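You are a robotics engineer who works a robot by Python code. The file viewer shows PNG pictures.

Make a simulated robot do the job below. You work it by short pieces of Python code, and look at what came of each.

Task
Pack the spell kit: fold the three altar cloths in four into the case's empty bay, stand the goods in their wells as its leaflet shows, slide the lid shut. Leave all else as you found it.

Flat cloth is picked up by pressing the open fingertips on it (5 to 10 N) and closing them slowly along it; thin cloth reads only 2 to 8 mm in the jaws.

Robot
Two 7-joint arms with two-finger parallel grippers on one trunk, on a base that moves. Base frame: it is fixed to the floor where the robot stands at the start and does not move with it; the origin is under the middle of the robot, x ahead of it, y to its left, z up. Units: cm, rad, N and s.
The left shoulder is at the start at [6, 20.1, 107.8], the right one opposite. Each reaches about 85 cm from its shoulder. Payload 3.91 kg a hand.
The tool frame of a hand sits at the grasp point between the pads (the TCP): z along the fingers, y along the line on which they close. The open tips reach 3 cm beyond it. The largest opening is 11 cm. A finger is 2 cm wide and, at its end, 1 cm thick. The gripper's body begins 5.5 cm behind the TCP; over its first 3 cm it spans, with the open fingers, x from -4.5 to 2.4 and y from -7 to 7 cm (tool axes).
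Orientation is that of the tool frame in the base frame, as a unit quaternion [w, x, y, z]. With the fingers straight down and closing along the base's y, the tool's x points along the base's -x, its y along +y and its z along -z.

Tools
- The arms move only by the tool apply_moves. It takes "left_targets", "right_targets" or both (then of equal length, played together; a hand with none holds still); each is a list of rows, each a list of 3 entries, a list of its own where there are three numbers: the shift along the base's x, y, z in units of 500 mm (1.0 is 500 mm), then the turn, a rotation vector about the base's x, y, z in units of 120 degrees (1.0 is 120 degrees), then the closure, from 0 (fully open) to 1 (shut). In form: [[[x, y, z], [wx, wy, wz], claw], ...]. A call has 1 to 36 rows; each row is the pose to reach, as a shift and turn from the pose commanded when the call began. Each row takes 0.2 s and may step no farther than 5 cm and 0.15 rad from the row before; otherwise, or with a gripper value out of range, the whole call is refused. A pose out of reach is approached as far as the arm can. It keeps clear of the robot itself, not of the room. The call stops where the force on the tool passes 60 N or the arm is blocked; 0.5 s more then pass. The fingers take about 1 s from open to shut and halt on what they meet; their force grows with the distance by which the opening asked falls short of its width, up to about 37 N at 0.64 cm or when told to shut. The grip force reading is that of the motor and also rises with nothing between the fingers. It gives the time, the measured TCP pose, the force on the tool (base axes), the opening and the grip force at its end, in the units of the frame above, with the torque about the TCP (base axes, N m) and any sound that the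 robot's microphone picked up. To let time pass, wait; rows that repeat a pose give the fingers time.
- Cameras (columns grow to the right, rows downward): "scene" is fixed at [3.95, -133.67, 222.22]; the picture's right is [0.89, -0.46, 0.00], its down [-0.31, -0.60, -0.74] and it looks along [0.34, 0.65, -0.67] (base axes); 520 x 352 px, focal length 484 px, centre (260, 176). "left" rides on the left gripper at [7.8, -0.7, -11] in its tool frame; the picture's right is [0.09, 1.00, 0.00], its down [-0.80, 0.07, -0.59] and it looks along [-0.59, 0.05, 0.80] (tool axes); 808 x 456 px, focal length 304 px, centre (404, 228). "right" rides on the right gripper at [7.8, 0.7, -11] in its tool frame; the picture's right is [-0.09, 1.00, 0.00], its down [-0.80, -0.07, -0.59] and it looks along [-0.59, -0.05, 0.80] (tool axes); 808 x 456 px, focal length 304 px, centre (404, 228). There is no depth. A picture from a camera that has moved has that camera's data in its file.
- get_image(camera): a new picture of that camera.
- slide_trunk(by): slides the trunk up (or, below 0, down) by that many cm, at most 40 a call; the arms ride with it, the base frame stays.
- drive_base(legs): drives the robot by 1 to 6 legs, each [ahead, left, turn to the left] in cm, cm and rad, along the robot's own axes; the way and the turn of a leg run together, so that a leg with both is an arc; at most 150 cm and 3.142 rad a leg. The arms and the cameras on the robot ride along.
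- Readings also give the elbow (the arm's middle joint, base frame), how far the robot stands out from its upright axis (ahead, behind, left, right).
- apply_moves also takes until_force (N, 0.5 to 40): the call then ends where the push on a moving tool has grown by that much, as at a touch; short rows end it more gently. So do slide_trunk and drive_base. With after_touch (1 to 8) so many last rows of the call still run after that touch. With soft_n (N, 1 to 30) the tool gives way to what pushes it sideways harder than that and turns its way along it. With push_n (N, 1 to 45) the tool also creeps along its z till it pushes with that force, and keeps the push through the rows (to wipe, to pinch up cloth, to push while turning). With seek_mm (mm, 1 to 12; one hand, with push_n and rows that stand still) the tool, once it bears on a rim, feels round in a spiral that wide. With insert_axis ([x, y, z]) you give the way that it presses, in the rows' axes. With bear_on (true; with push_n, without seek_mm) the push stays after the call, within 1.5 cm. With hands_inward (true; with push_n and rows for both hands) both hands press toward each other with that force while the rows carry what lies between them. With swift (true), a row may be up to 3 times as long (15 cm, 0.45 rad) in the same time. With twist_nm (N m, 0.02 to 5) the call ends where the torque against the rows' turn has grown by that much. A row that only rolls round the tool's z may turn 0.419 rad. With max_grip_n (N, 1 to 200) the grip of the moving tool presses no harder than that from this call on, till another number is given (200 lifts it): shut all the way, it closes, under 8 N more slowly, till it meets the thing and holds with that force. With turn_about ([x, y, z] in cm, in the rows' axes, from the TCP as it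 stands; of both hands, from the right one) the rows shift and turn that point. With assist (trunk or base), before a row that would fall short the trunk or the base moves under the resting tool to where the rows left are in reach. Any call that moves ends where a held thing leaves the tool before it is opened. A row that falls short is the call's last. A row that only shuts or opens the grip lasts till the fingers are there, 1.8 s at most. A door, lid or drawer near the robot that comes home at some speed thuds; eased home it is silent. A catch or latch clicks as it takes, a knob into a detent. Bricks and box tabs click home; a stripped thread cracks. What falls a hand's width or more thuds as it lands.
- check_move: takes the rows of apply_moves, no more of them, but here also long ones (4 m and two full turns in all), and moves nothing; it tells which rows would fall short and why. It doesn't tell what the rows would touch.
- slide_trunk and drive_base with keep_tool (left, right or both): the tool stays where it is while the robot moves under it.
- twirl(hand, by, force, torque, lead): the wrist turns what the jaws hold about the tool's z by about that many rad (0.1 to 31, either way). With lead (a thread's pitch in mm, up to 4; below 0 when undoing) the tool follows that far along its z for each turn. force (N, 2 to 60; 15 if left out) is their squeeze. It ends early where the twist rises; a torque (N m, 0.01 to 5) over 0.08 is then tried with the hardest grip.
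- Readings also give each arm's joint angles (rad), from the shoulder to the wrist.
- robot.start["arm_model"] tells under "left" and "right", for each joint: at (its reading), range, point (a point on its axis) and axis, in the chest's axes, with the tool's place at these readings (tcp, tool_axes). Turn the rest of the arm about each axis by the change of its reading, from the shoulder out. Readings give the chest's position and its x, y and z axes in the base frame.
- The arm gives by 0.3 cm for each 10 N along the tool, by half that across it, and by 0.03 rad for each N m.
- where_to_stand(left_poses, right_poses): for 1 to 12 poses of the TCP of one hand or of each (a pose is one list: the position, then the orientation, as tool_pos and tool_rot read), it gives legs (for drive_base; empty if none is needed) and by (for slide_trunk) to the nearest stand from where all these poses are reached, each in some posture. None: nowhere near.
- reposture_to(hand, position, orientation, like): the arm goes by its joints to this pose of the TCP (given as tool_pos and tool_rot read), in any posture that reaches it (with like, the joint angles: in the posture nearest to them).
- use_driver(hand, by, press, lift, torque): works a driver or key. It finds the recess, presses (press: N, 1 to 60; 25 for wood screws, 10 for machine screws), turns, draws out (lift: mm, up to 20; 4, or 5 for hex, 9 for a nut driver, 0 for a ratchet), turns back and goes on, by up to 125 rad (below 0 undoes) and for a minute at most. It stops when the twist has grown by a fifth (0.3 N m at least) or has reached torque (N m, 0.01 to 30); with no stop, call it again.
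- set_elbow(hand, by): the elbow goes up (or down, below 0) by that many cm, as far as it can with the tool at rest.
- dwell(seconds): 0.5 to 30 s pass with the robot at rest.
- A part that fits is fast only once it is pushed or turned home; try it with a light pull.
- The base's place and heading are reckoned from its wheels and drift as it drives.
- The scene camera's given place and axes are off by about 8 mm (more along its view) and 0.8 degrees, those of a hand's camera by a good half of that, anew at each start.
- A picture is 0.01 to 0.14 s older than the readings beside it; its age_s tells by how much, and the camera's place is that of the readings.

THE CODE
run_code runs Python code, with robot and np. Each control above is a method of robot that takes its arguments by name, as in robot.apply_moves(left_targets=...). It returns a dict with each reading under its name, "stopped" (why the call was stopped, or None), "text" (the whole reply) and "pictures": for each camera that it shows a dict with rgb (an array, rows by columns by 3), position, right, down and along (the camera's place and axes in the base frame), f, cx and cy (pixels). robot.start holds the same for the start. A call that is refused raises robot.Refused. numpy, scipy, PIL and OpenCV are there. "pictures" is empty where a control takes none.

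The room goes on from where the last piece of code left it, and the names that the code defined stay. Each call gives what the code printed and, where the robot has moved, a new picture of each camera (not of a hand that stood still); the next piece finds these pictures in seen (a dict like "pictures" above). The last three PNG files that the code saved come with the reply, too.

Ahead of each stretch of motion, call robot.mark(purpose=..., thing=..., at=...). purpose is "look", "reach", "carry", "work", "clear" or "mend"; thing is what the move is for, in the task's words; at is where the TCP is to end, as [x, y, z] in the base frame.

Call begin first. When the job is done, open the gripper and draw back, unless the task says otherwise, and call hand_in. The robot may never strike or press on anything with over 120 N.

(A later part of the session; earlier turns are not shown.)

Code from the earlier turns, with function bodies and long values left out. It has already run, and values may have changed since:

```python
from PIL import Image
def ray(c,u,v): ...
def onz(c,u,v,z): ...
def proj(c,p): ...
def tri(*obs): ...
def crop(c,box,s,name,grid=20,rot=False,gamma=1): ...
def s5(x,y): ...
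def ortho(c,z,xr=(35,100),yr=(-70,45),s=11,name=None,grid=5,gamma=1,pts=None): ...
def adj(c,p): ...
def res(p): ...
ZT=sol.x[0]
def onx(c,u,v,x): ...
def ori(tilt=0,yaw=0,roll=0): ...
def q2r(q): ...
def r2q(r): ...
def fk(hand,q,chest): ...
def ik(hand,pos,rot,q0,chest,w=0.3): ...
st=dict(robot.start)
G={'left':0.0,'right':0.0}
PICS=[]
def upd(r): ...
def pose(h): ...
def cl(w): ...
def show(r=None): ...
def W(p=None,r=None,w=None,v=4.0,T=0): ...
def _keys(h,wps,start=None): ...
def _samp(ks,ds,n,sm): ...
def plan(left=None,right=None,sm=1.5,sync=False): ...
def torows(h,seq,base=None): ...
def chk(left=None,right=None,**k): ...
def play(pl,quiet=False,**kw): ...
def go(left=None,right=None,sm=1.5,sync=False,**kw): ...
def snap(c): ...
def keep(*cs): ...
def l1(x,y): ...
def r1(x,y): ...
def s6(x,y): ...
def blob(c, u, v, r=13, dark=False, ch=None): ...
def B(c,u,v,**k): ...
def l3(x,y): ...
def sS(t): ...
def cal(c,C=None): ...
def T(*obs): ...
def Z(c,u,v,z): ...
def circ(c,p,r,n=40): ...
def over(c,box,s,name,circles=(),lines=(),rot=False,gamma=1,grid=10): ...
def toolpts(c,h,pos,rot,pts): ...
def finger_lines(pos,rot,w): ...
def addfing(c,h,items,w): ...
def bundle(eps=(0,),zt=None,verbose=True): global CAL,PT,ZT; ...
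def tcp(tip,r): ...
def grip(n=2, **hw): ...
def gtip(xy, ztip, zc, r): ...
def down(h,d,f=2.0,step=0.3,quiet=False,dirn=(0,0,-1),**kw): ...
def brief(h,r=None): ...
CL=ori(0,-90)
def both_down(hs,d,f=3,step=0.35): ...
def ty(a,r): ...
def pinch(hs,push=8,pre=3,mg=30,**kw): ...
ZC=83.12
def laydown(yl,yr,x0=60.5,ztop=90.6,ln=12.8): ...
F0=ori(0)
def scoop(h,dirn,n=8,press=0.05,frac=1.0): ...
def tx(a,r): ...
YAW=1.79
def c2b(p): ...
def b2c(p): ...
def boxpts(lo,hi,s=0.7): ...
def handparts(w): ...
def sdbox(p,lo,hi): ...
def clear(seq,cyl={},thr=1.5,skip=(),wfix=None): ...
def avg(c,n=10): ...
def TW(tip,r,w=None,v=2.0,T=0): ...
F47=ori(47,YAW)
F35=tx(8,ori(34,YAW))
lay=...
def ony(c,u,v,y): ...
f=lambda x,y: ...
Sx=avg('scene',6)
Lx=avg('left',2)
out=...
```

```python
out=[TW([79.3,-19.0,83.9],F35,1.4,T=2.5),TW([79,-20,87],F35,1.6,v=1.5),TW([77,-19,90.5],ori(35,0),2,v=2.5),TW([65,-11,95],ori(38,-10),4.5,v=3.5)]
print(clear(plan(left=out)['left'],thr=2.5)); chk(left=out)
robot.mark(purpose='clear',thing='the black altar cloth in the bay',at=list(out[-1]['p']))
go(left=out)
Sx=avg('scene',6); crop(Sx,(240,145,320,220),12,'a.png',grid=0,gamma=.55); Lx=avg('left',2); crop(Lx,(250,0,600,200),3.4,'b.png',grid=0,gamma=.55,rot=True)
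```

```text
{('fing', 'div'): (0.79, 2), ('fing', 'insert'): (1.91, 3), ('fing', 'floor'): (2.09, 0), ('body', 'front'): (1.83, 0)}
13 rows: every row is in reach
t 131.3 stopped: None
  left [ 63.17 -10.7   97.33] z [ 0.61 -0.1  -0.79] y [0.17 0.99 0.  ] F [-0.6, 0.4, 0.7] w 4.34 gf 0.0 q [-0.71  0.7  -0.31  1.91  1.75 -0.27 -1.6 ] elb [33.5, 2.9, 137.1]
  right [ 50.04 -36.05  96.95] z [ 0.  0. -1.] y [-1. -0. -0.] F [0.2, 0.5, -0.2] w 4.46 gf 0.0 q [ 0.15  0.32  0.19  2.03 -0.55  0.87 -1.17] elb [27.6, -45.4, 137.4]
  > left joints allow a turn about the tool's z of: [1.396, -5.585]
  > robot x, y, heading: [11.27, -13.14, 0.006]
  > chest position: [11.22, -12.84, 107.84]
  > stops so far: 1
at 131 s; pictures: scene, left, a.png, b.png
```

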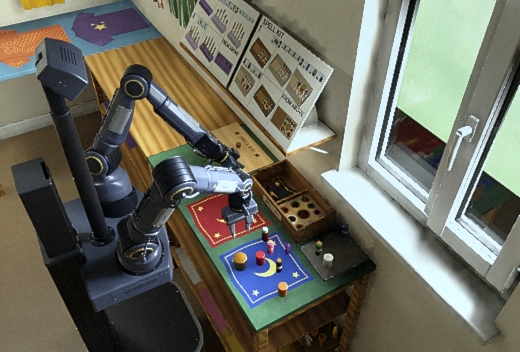

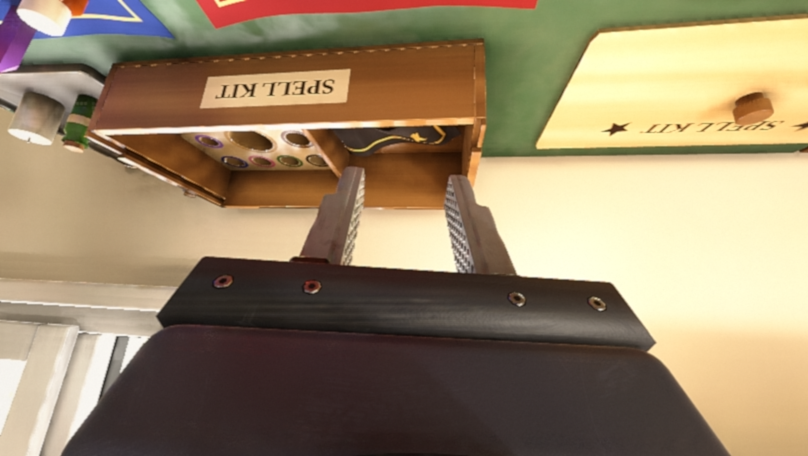

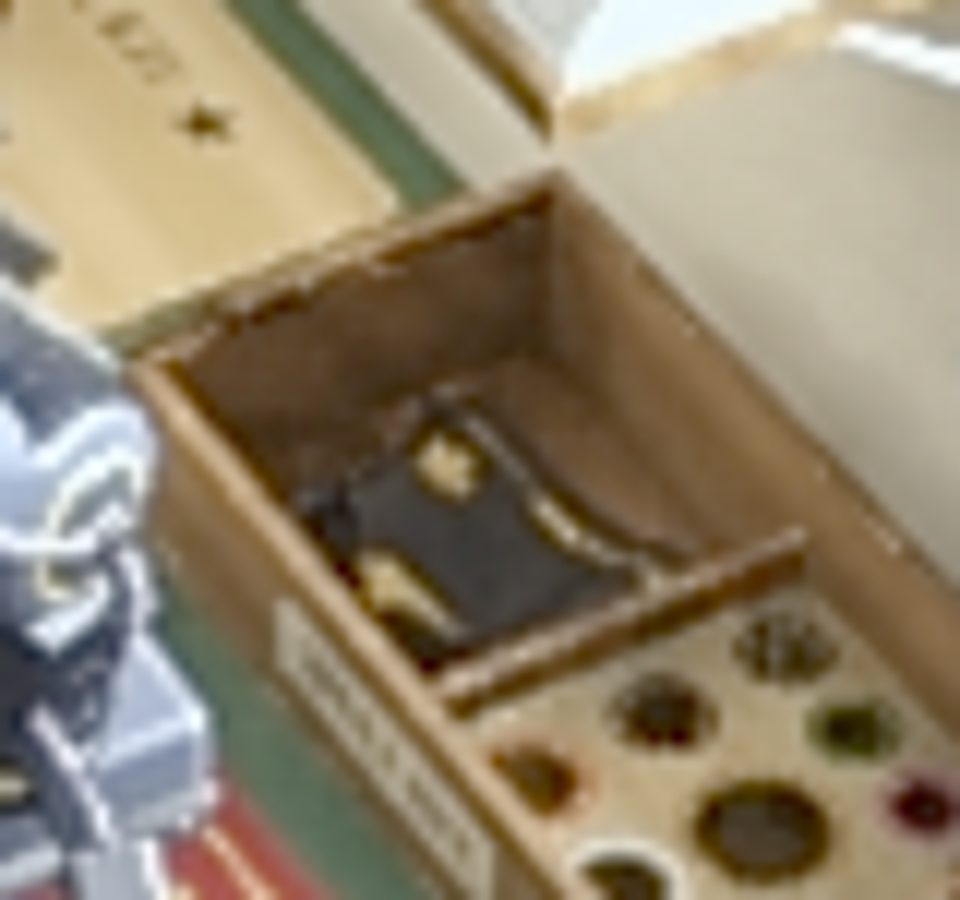

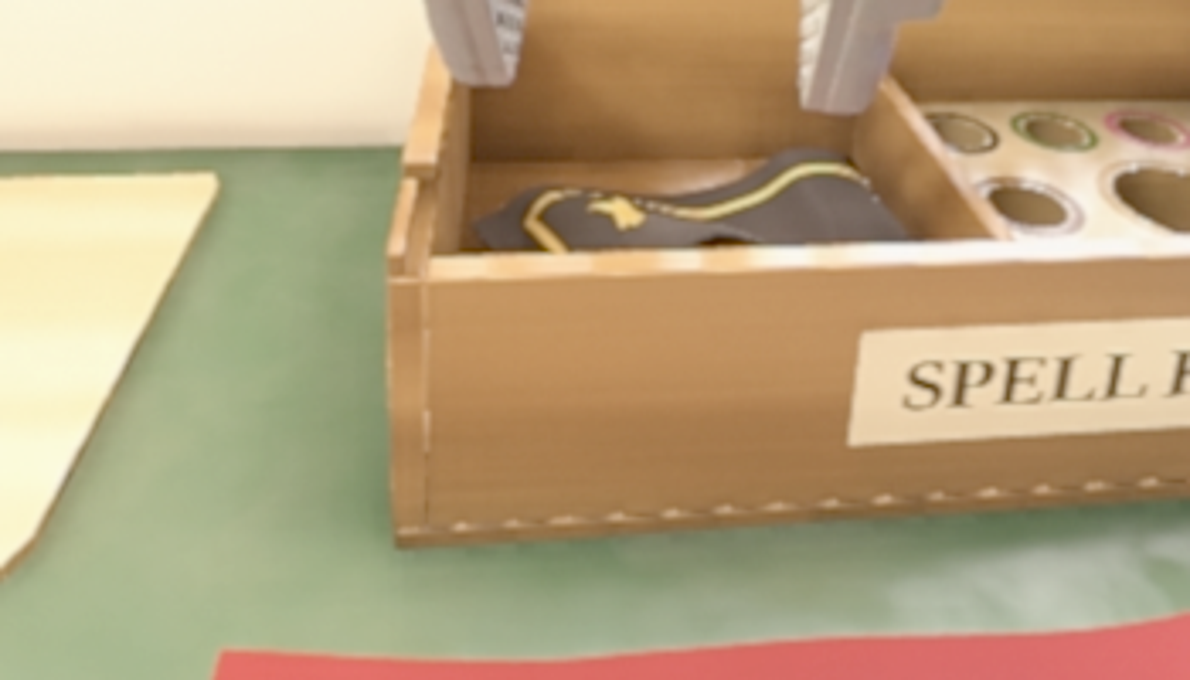

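```python
ch=np.array(st['chest position']); q0=np.array(st['left_joint angles'])
tgt=np.array([62.5,-8,94.])
q1,e=ik('left',tgt,CL,np.array([-0.55,0.75,-0.2,1.5,-0.2,1.0,-0.9]),ch); print(q1.round(2),e)
seq=[fk('left',q0+(q1-q0)*s,ch)[:2]+(G['left'],) for s in np.linspace(0,1,11)]
print(np.array([s[0] for s in seq]).round(1)); print(clear(seq,thr=4))
_=ortho(cal(Sx),81.7,(68,90),(-26,-3),40,'a.png',grid=2,gamma=.55)
```

```text
[-0.46  0.86 -0.17  1.46 -0.24  0.96 -1.07] 0.0009985884562114375
[[ 63.1 -10.6  97.5]
 [ 64.6 -13.5  98.5]
 [ 65.3 -16.   99.1]
 [ 65.2 -18.1  99.3]
 [ 64.6 -19.4  99. ]
 [ 63.7 -19.8  98.3]
 [ 62.8 -19.2  97.3]
 [ 62.1 -17.6  96.1]
 [ 61.8 -15.1  95. ]
 [ 61.9 -11.9  94.3]
 [ 62.5  -8.   94. ]]
{('wrist', 'shelf'): (2.51, 10)}
at 131 s; pictures: a.png
```

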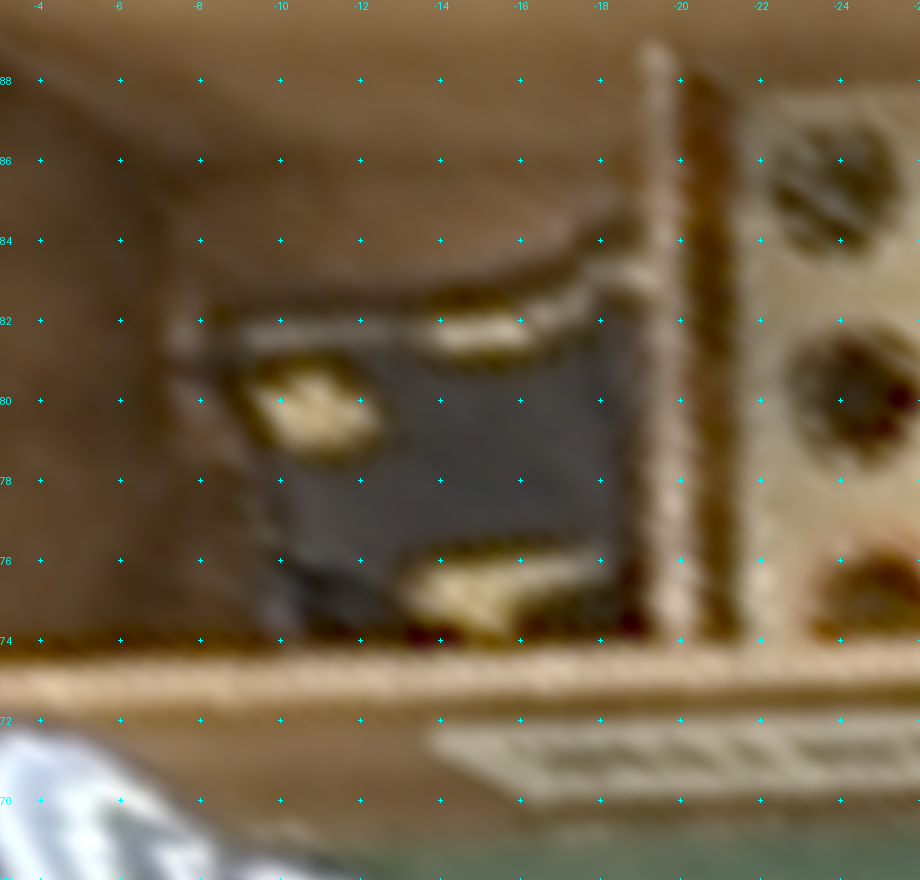

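```python
robot.mark(purpose='reach',thing='the red altar cloth',at=list(tgt))
r=upd(robot.reposture_to(hand='left',position=list(tgt),orientation=r2q(CL),like=list(map(float,q1)))); show(r)
L19=avg('left',3); PICS.append(L19)
_=ortho(cal(L19),81.7,(68,90),(-26,-3),40,'a.png',grid=2,gamma=.55); crop(L19,(500,60,808,320),4,'b.png',grid=0,gamma=.55)
```

```text
t 134.5 stopped: None
  left [62.51 -7.96 94.02] z [-0.  0. -1.] y [ 1.  0. -0.] F [-2.7, 2.8, 4.6] w 4.34 gf 0.0 q [-0.45  0.86 -0.15  1.47 -0.26  0.96 -1.06] elb [40.0, 4.5, 132.5]
  right [ 50.02 -36.04  96.96] z [ 0.  0. -1.] y [-1. -0. -0.] F [0.1, 0.3, -0.3] w 4.46 gf 0.1 q [ 0.15  0.32  0.19  2.04 -0.55  0.87 -1.17] elb [27.5, -45.4, 137.5]
  > robot x, y, heading: [11.27, -13.14, 0.006]
  > chest position: [11.24, -12.83, 107.83]
  > stops so far: 1
at 135 s; pictures: scene, left, a.png, b.png
```

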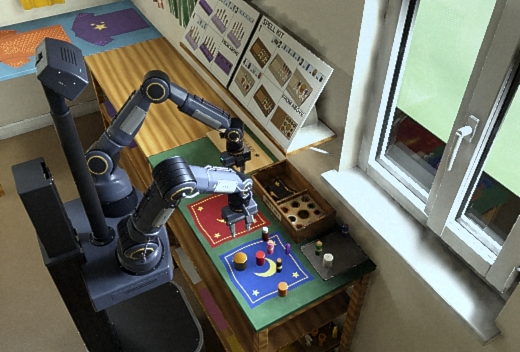

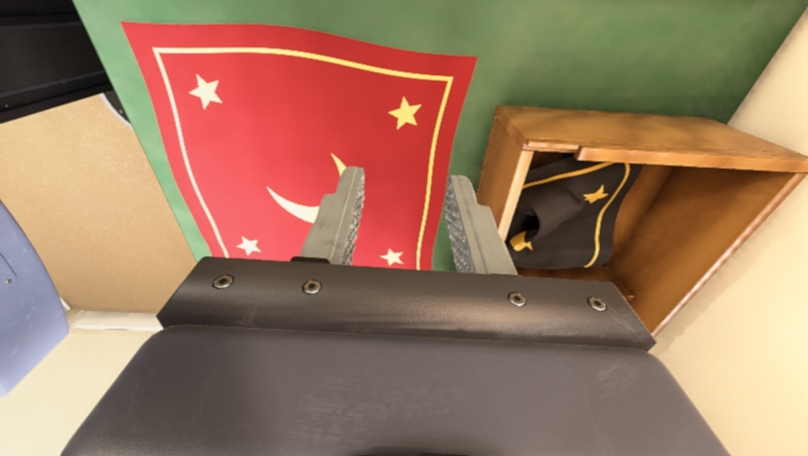

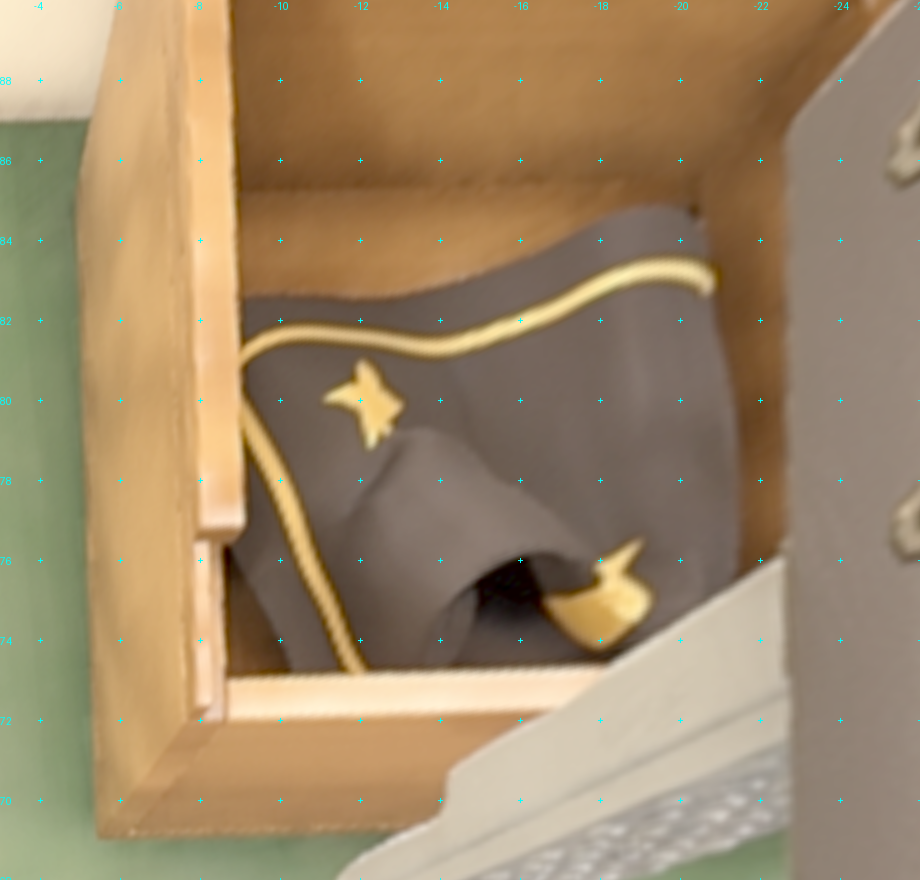

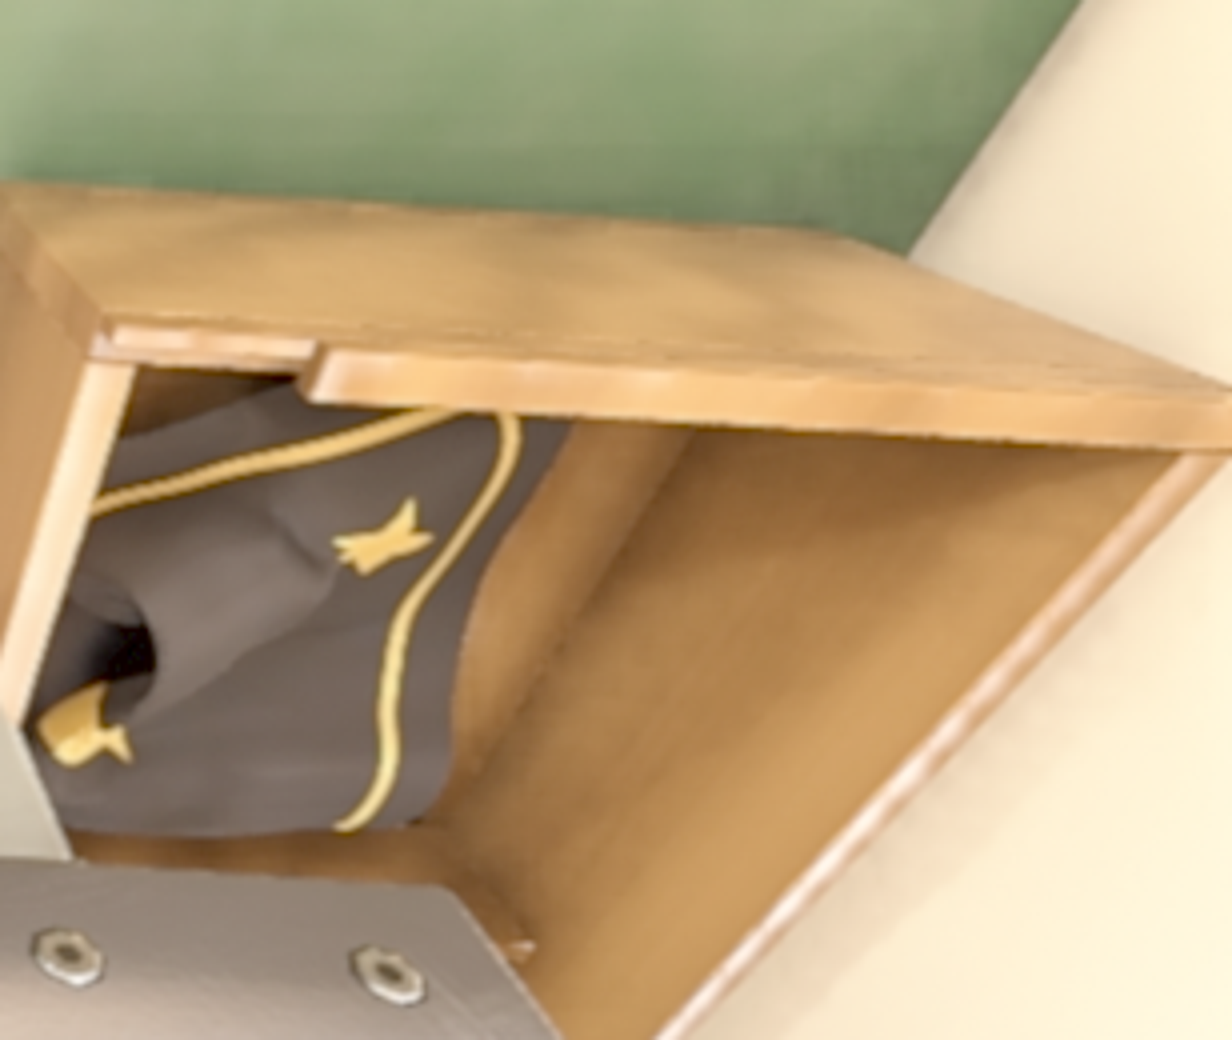

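```python
F33=ori(33,YAW)
tp=np.array([78.3,-18.6,83.0])
lw=[W([66,-14,94],ori(15,-35),3.2),TW([77,-18.6,91],F33,v=3),TW(tp+[0,0,2],F33,v=2),TW(tp,v=1.5,r=F33)]
print(clear(plan(left=lw+[TW(tp-[0,0,1.6],F33)])['left'],thr=2.5)); chk(left=lw)
```

```text
{('wrist', 'shelf'): (2.34, 1), ('fing', 'div'): (0.14, 18), ('fing', 'insert'): (0.72, 19), ('fing', 'floor'): (0.16, 19), ('body', 'front'): (0.67, 19), ('fing', 'front'): (1.89, 19), ('fing', 'table'): (0.81, 19), ('body', 'div'): (2.47, 19)}
19 rows: every row is in reach
at 135 s; pictures: scene
```

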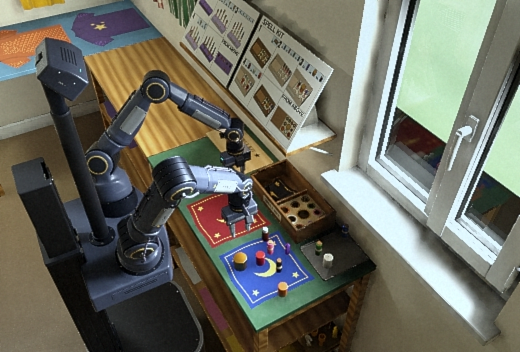

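```python
F28=ori(28,YAW)
tp=np.array([78.3,-18.45,83.0])
lw=[W([65.5,-14,93.5],ori(15,-35),2.9),TW([76,-18.45,90],F28,v=3),TW(tp+[0,0,2],F28,v=2),TW(tp,v=1.5,r=F28)]
print(clear(plan(left=lw+[TW(tp-[0,0,1.6],F28)])['left'],thr=2.5))
robot.mark(purpose='mend',thing='refold the black altar cloth on its middle line',at=list(tcp(tp-[0,0,1.6],F28)))
go(left=lw,quiet=True); brief('left')
r=down('left',2.2,3,quiet=True); brief('left'); print('tip corner z',(pose('left')[0]+pose('left')[1].apply([1,0,3])).round(2))
```

```text
{('wrist', 'shelf'): (2.4, 0), ('fing', 'div'): (0.44, 17), ('fing', 'insert'): (1.09, 18), ('fing', 'floor'): (0.23, 18), ('fing', 'table'): (0.88, 18), ('body', 'front'): (1.42, 18)}
left t 138.7 [ 76.9  -18.57  85.58] F [-1.0, 0.5, 0.4] w 2.85 gf 0.0 | None
left t 140.8 [ 76.92 -18.58  83.98] F [0.0, -0.4, 1.1] w 2.85 gf 0.1 | stopped in row 8 (left hand): the force on the tool changed by as much as was asked; the commanded pose now lies on the row's line, as far along as the tool got
tip corner z [ 77.44 -18.56  80.86]
at 141 s; pictures: scene, left
```

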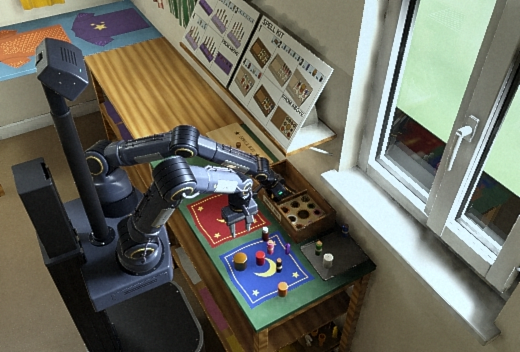

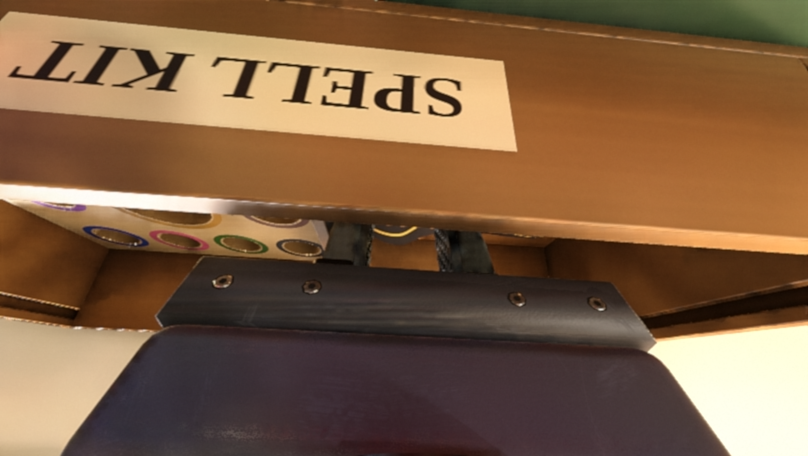

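```python
r=pinch(('left',),push=7,insert_axis=[0,0,-1],quiet=True); brief('left')
F41=ori(41,YAW)
lw=[TW([78.3,-18,83.5],F28,v=1.2),TW([78.7,-14,90],ori(36,YAW),v=1.5),TW([79.2,-11.5,95],F41,v=1.5)]
print(clear(plan(left=lw)['left'],thr=2.5)); chk(left=lw)
assert 0.1<st['left_width']<0.9
go(left=lw)
Sx=avg('scene',8); crop(Sx,(240,135,320,215),12,'a.png',grid=0,gamma=.55); Lx=avg('left',2); crop(Lx,(280,0,540,220),4,'b.png',grid=0,gamma=.55,rot=True)
```

```text
left t 142.7 [ 76.91 -18.61  83.88] F [0.4, 0.6, 7.7] w 0.15 gf 37.0 | None
{('fing', 'div'): (1.66, 0), ('fing', 'insert'): (2.46, 0), ('fing', 'floor'): (0.43, 0), ('fing', 'table'): (1.08, 0), ('body', 'front'): (1.44, 0), ('wrist', 'shelf'): (2.37, 12)}
13 rows: every row is in reach
t 145.6 stopped: None
  left [ 77.2  -11.59  96.98] z [ 0.65  0.02 -0.76] y [-0.03  1.    0.  ] F [0.5, -0.5, -0.6] w 0.15 gf 37.0 q [-0.82  1.12 -0.75  1.35  0.05  0.33  0.46] elb [37.6, -8.4, 129.5]
  right [ 50.02 -36.07  96.95] z [ 0.  0. -1.] y [-1. -0. -0.] F [0.2, 0.3, -0.1] w 4.46 gf 0.1 q [ 0.15  0.32  0.19  2.04 -0.54  0.87 -1.17] elb [27.6, -45.4, 137.5]
  > left joints allow a turn about the tool's z of: [4.363, -3.316]
  > robot x, y, heading: [11.27, -13.14, 0.006]
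  > chest position: [11.24, -12.86, 107.83]
  > stops so far: 1
at 146 s; pictures: scene, left, a.png, b.png
```

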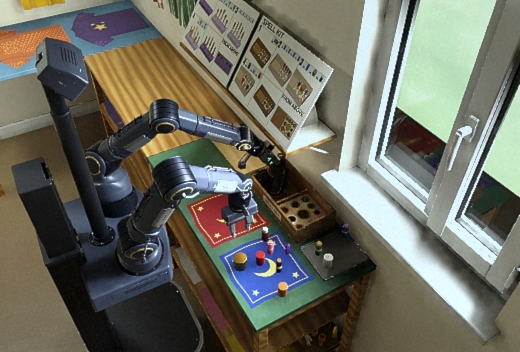

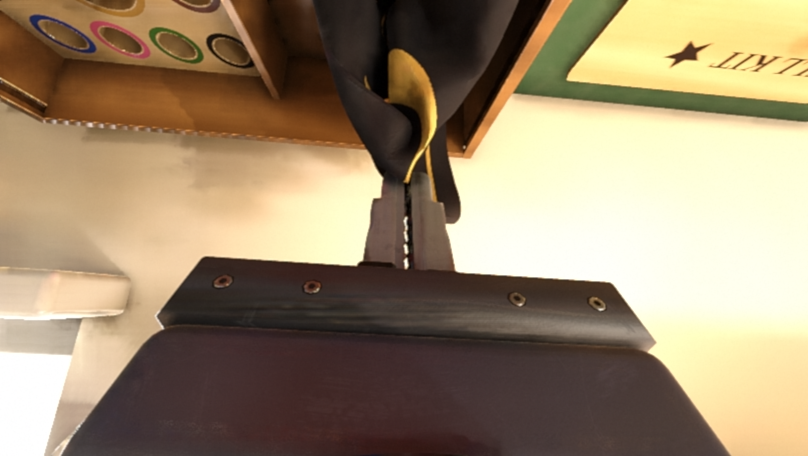

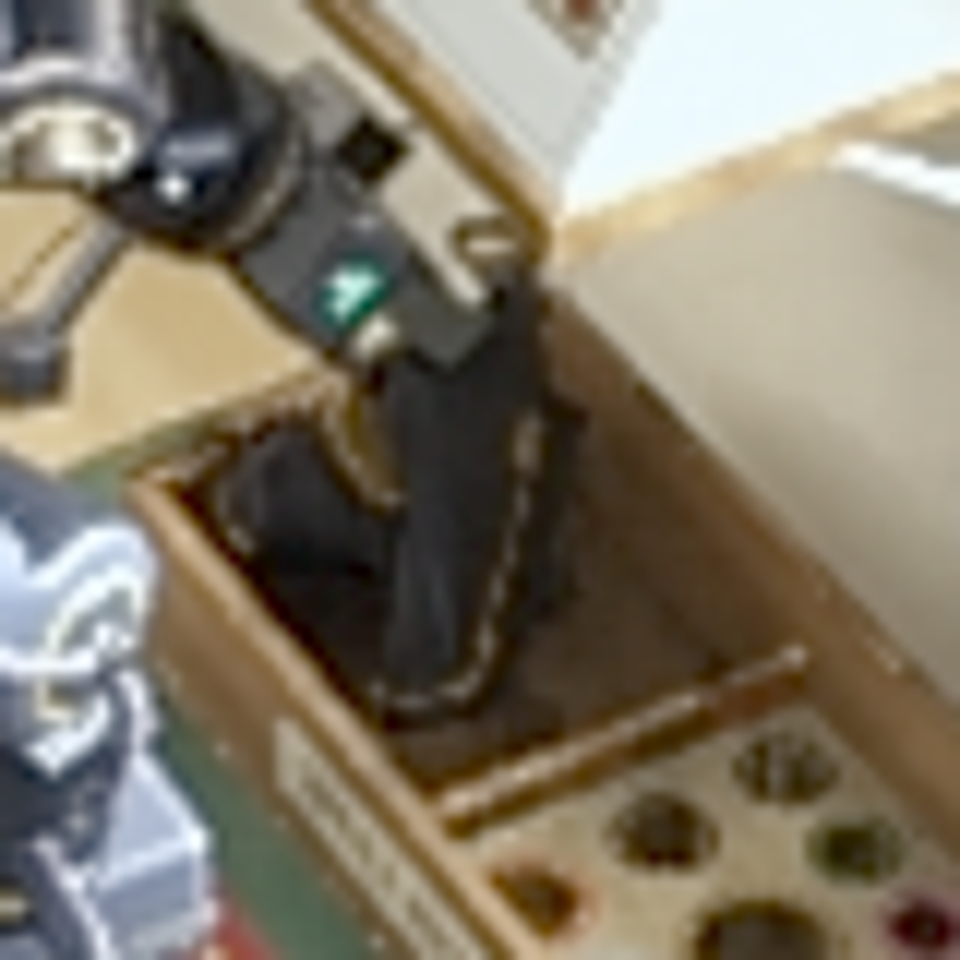

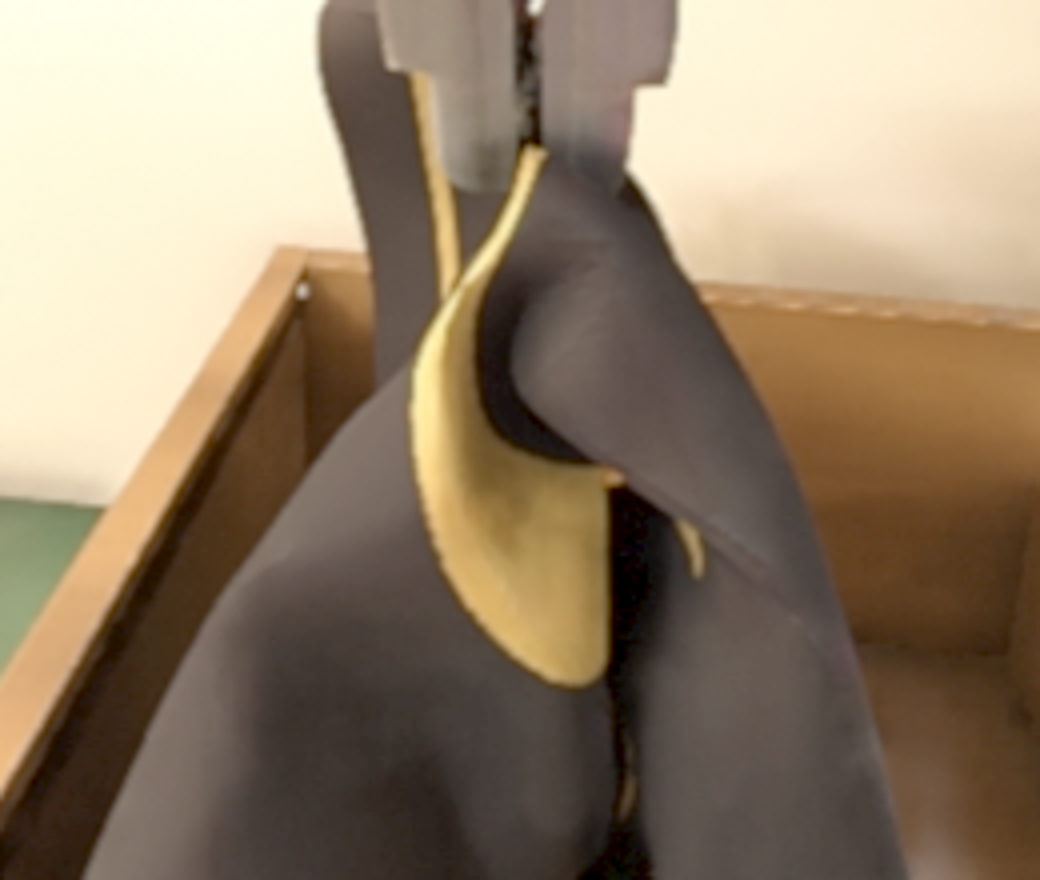

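```python
lw=[TW([77.5,-12,99.5],F47,v=1.5),TW([71,-12,103],F47,v=2),TW([64,-9,108],ori(40,0),v=2.5),TW([56,12,108],ori(30,0),v=3)]
print(clear(plan(left=lw)['left'],thr=3)); chk(left=lw)
robot.mark(purpose='mend',thing='take the black altar cloth out to spread and refold it',at=list(lw[-1]['p']))
go(left=lw)
Sx=avg('scene',6); crop(Sx,(160,70,300,210),7,'a.png',grid=0,gamma=.55)
```

```text
{('wrist', 'shelf'): (2.38, 0), ('body', 'shelf'): (2.86, 4)}
20 rows: every row is in reach
t 150.1 stopped: None
  left [ 54.47  12.1  110.64] z [ 0.51  0.   -0.86] y [0. 1. 0.] F [0.1, -0.5, -0.2] w 0.15 gf 36.4 q [-1.9   0.15 -1.91  2.04 -0.3   0.62  0.12] elb [15.4, 14.4, 140.9]
  right [ 50.01 -36.01  96.96] z [ 0.  0. -1.] y [-1. -0. -0.] F [0.1, 0.2, -0.1] w 4.46 gf 0.1 q [ 0.15  0.32  0.19  2.03 -0.55  0.87 -1.17] elb [27.7, -45.4, 137.4]
  > left joints allow a turn about the tool's z of: [3.142, -4.189]
  > robot x, y, heading: [11.27, -13.14, 0.006]
  > chest position: [11.15, -12.79, 107.85]
  > stops so far: 1
at 150 s; pictures: scene, left, a.png
```

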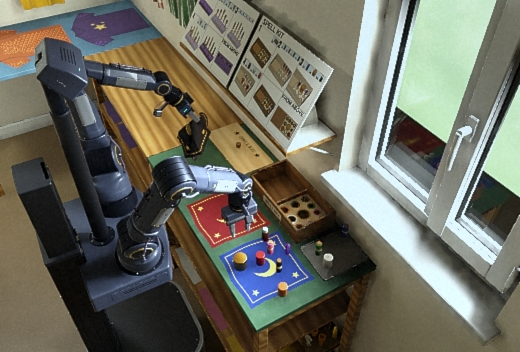

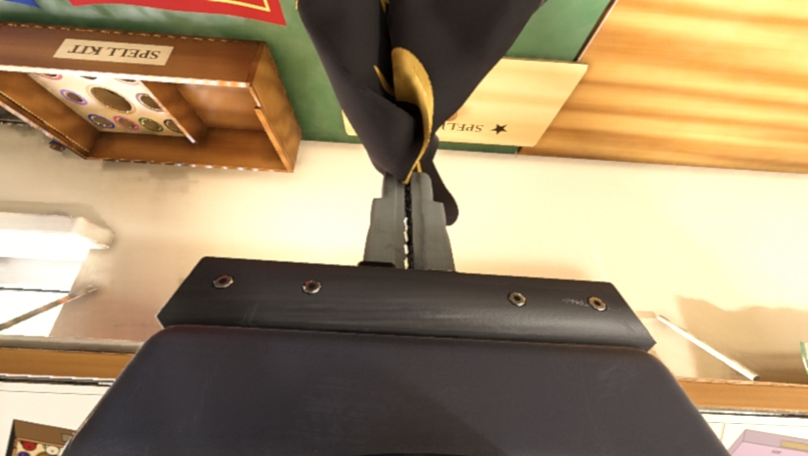

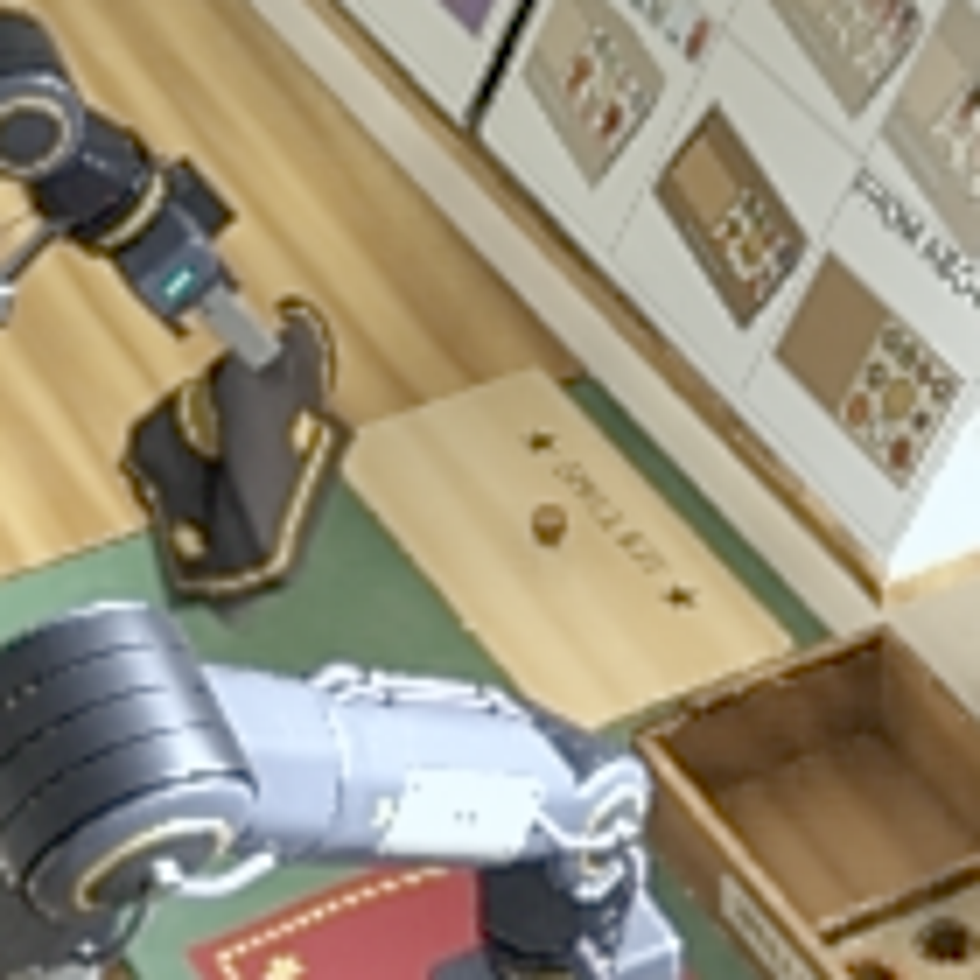

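```python
F15=ori(15)
lw=[TW([47,14,103],ori(22),v=2.5),TW([48.5,14,99],F15,v=1.6),TW([54,14,92],F15,v=1.6),TW([60,14,85.5],ori(8),v=1.6),TW([63.5,14,81.8],ori(5),v=1.5)]
chk(left=lw)
robot.mark(purpose='mend',thing='lay the black altar cloth out on the table',at=list(lw[-1]['p']))
go(left=lw)
Sx=avg('scene',4); crop(Sx,(140,100,270,220),8,'a.png',grid=0,gamma=.55)
```

```text
23 rows: every row is in reach
t 157.7 stopped: None
  left [63.24 14.01 84.74] z [ 0.08  0.   -1.  ] y [-0.  1.  0.] F [-1.0, 0.6, 0.6] w 0.15 gf 37.5 q [-0.29  0.92 -0.67  1.62  0.33  0.6  -0.39] elb [42.9, 7.2, 129.5]
  right [ 50.01 -36.01  96.97] z [ 0.  0. -1.] y [-1. -0. -0.] F [0.3, 0.2, -0.2] w 4.46 gf 0.1 q [ 0.15  0.32  0.19  2.04 -0.54  0.87 -1.17] elb [27.5, -45.4, 137.4]
  > left joints allow a turn about the tool's z of: [3.491, -4.014]
  > robot x, y, heading: [11.27, -13.14, 0.006]
  > chest position: [11.24, -12.79, 107.8]
  > stops so far: 1
at 158 s; pictures: scene, left, a.png
```

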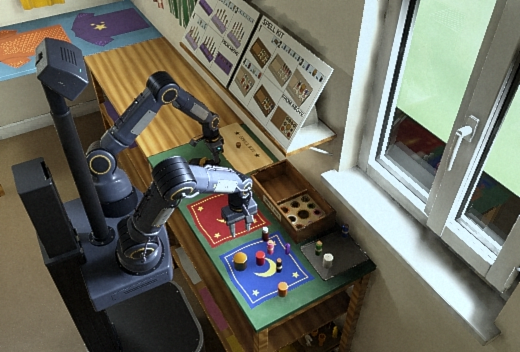

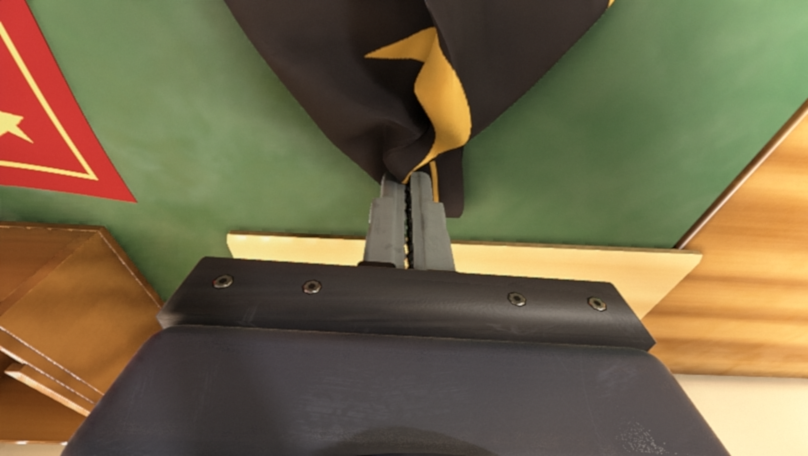

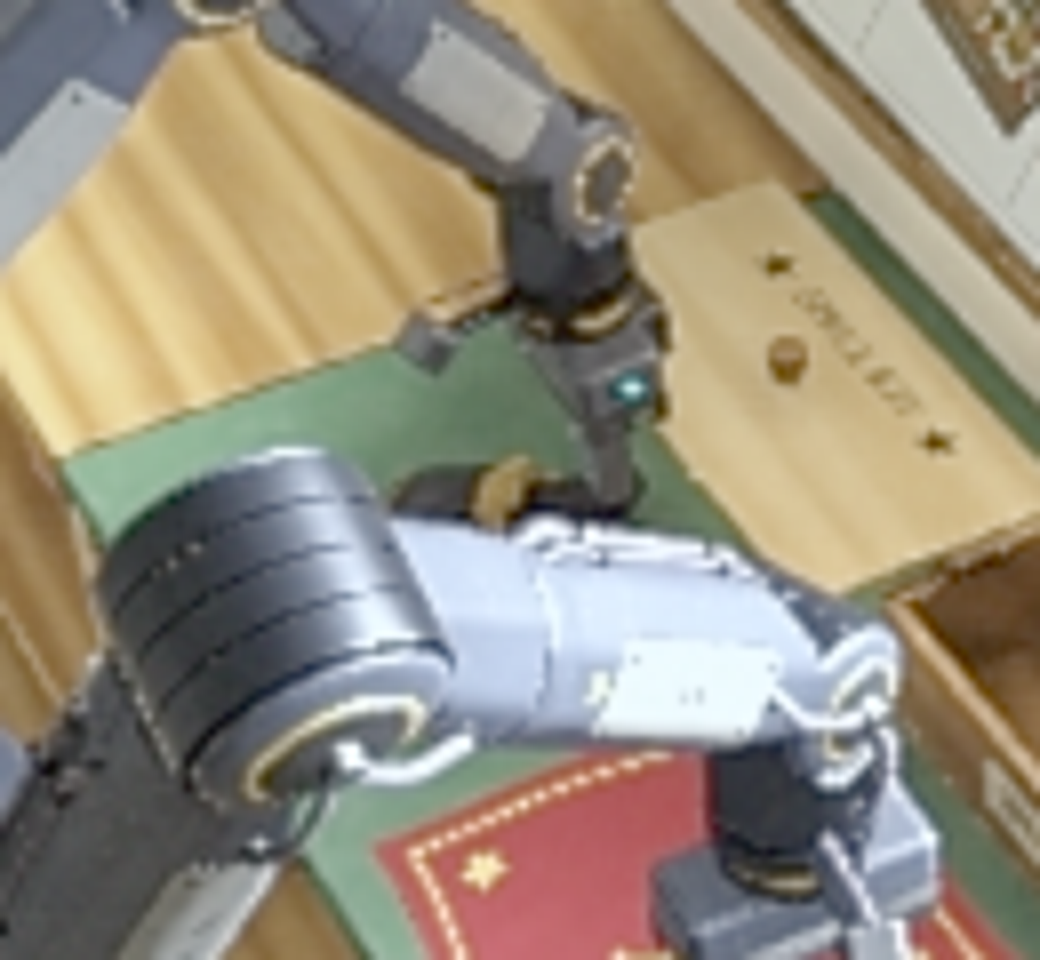

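```python
p,_=pose('left')
lw=[W(p+[0,0,.4],None,3,T=2.5),W(p+[-1,0,7],None,4,v=3),W([48,17,95],F0,6)]
robot.mark(purpose='mend',thing='find two corners of the black altar cloth',at=[48,17,95])
go(left=lw)
L20=avg('left',2); _=ortho(cal(L20),ZT+.4,(38,72),(0,30),30,'a.png',grid=2,gamma=.6)
```

```text
t 160.2 stopped: None
  left [48.02 17.02 94.98] z [-0.  0. -1.] y [-0.  1.  0.] F [-1.2, 0.9, 0.4] w 5.86 gf 0.1 q [-0.61  0.45 -0.99  2.07  0.06  0.7  -0.35] elb [29.0, 10.0, 139.4]
  right [ 50.04 -36.    96.96] z [ 0.  0. -1.] y [-1. -0. -0.] F [0.1, 0.3, -0.1] w 4.46 gf 0.1 q [ 0.15  0.32  0.19  2.03 -0.55  0.87 -1.17] elb [27.7, -45.4, 137.5]
  > left joints allow a turn about the tool's z of: [3.142, -4.363]
  > robot x, y, heading: [11.27, -13.14, 0.006]
  > chest position: [11.2, -12.78, 107.89]
  > stops so far: 1
at 160 s; pictures: scene, left, a.png
```

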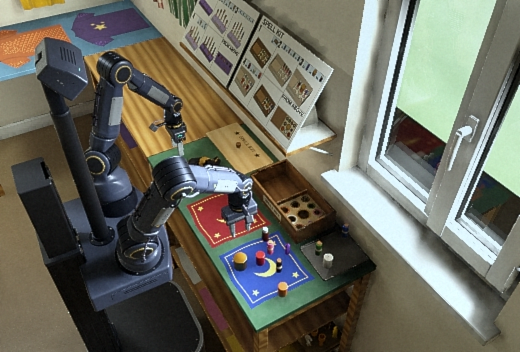

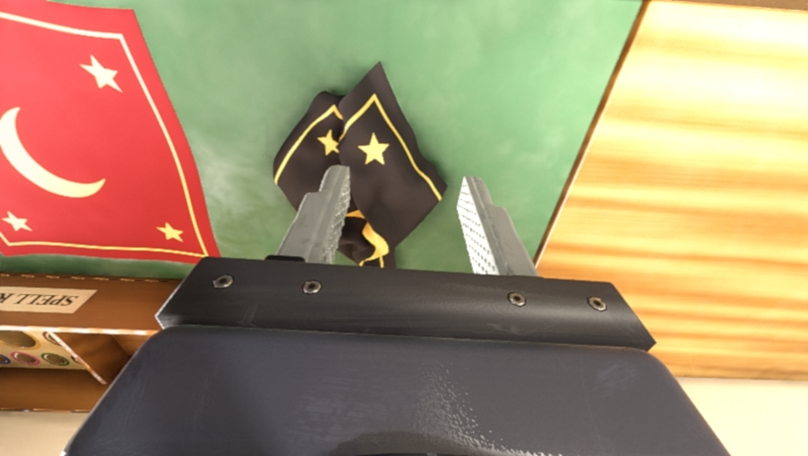

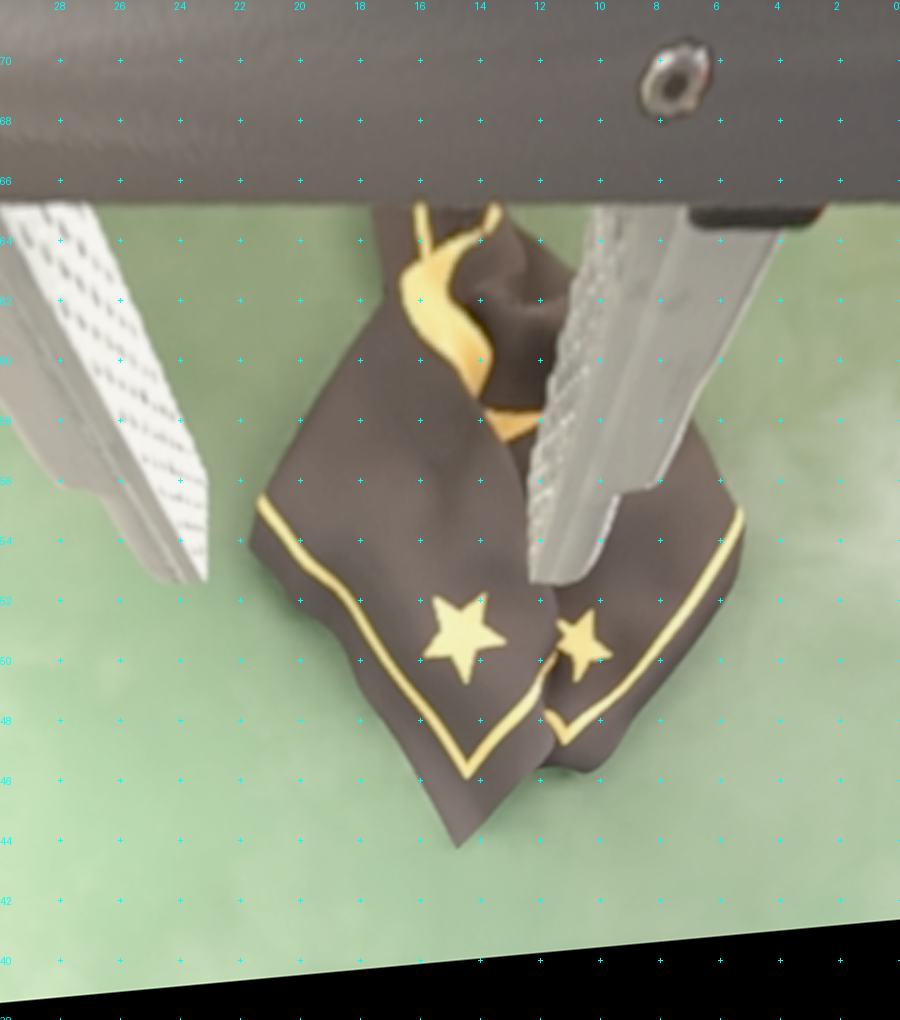

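```python
Y41=ori(0,-41)
robot.mark(purpose='mend',thing='spread the black altar cloth by two corners',at=[48.4,14.9,ZC])
go(left=[W([48.4,14.9,88],Y41,3.5),W([48.4,14.9,84],v=2)],quiet=True)
r=down('left',1.5,3,quiet=True); brief('left')
r=pinch(('left',),push=7,quiet=True); brief('left')
lw=[W([48.4,15.5,85],v=1.2),W([48,24,86],CL,v=2)]
rw=[W([48,-10,94]),W([48.5,5,91],ori(0,65),3.5)]
chk(left=lw,right=rw)
go(left=lw,right=rw)
R20=avg('right',2); _=ortho(cal(R20),ZT+.4,(38,68),(0,30),30,'a.png',grid=2,gamma=.6)
```

```text
left t 163.4 [48.46 14.9  84.03] F [-0.1, 0.4, 0.9] w 3.35 gf 0.0 | stopped in row 2 (left hand): the force on the tool changed by as much as was asked; the commanded pose now lies on the row's line, as far along as the tool got
left t 165.7 [48.38 14.88 83.32] F [-0.2, -0.5, 7.4] w 0.19 gf 36.6 | None
12 rows: every row is in reach
t 169.1 stopped: None
  left [48.03 24.03 85.79] z [-0. -0. -1.] y [ 1.    0.01 -0.  ] F [0.1, 0.6, 1.6] w 0.19 gf 37.3 q [ 0.23  0.53 -0.31  2.   -0.33  0.48 -1.77] elb [33.6, 21.0, 134.0]
  right [48.54  5.   91.  ] z [ 0. -0. -1.] y [-0.91  0.42 -0.  ] F [0.3, 0.1, -0.5] w 3.56 gf 0.0 q [-0.75  1.1   0.18  1.42 -0.48  0.96  0.06] elb [39.0, -18.9, 129.5]
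  > left joints allow a turn about the tool's z of: [1.745, -5.061]
  > right joints allow a turn about the tool's z of: [3.84, -3.491]
  > robot x, y, heading: [11.27, -13.14, 0.006]
  > chest position: [11.22, -12.62, 107.89]
  > stops so far: 1
at 169 s; pictures: scene, right, left, a.png
```

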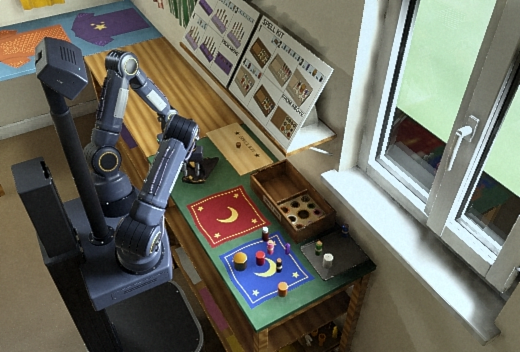

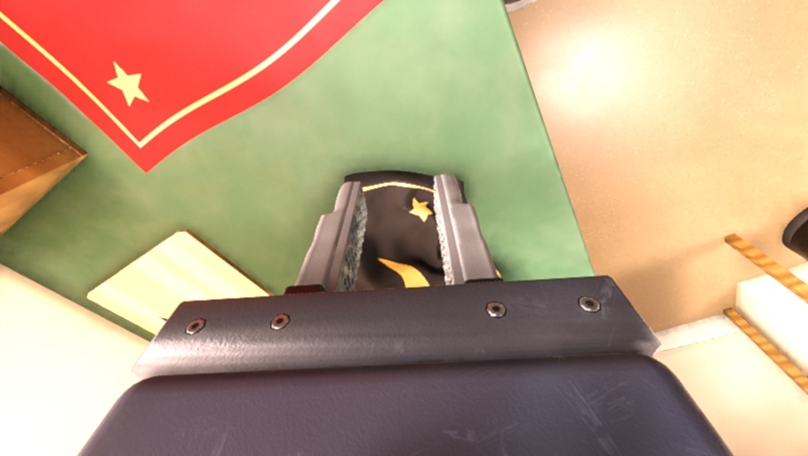

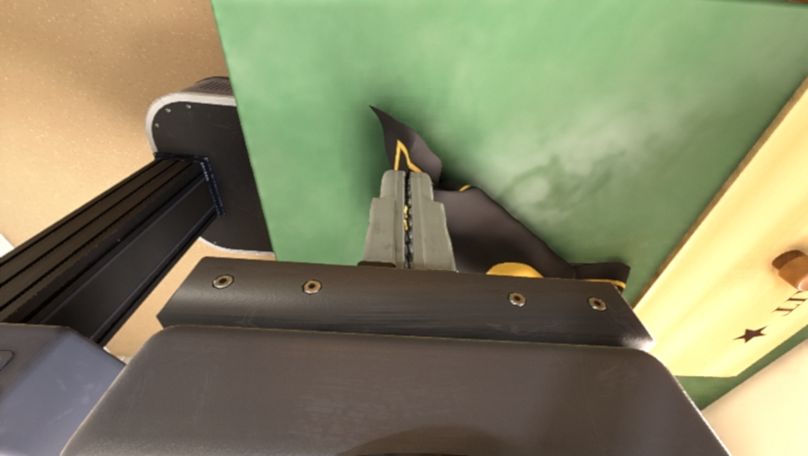

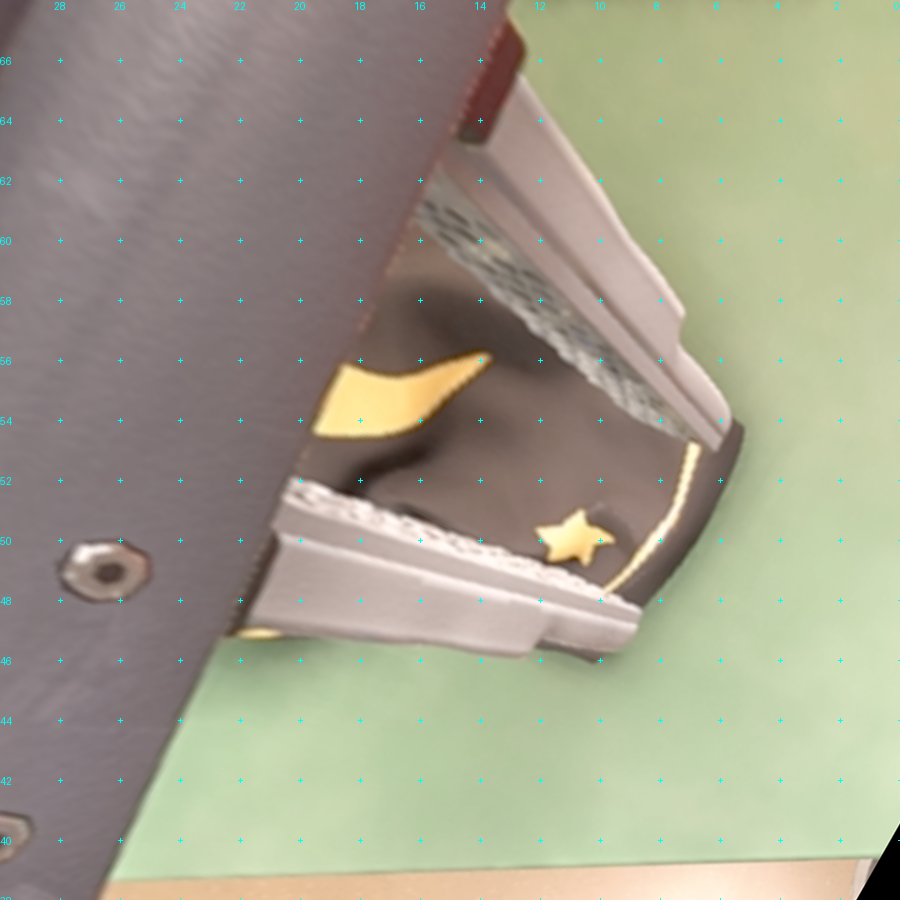

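```python
Y52=ori(0,55)
lw=[W([48,26.5,86],CL,v=2)]
rw=[W([49,10.2,87.5],Y52,3.3),W([49,10.2,84.6],v=2)]
chk(left=lw,right=rw)
go(left=lw,right=rw,quiet=True); brief('right')
R21=snap('right')
r=down('right',2,3,quiet=True); brief('right')
r=pinch(('right',),push=7,quiet=True); brief('right')
Image.fromarray(R21['rgb']).save('a.png')
```

```text
5 rows: every row is in reach
right t 170.4 [48.95 10.16 84.6 ] F [0.5, 0.2, -0.5] w 3.29 gf 0.1 | None
right t 172.3 [48.94 10.21 83.19] F [-0.2, 0.1, 0.6] w 3.29 gf 0.0 | stopped in row 7 (right hand): the force on the tool changed by as much as was asked; the commanded pose now lies on the row's line, as far along as the tool got
right t 174.5 [49.03 10.31 83.13] F [-0.4, 1.6, 7.5] w 0.15 gf 36.8 | None
at 175 s; pictures: scene, right, left, a.png
```

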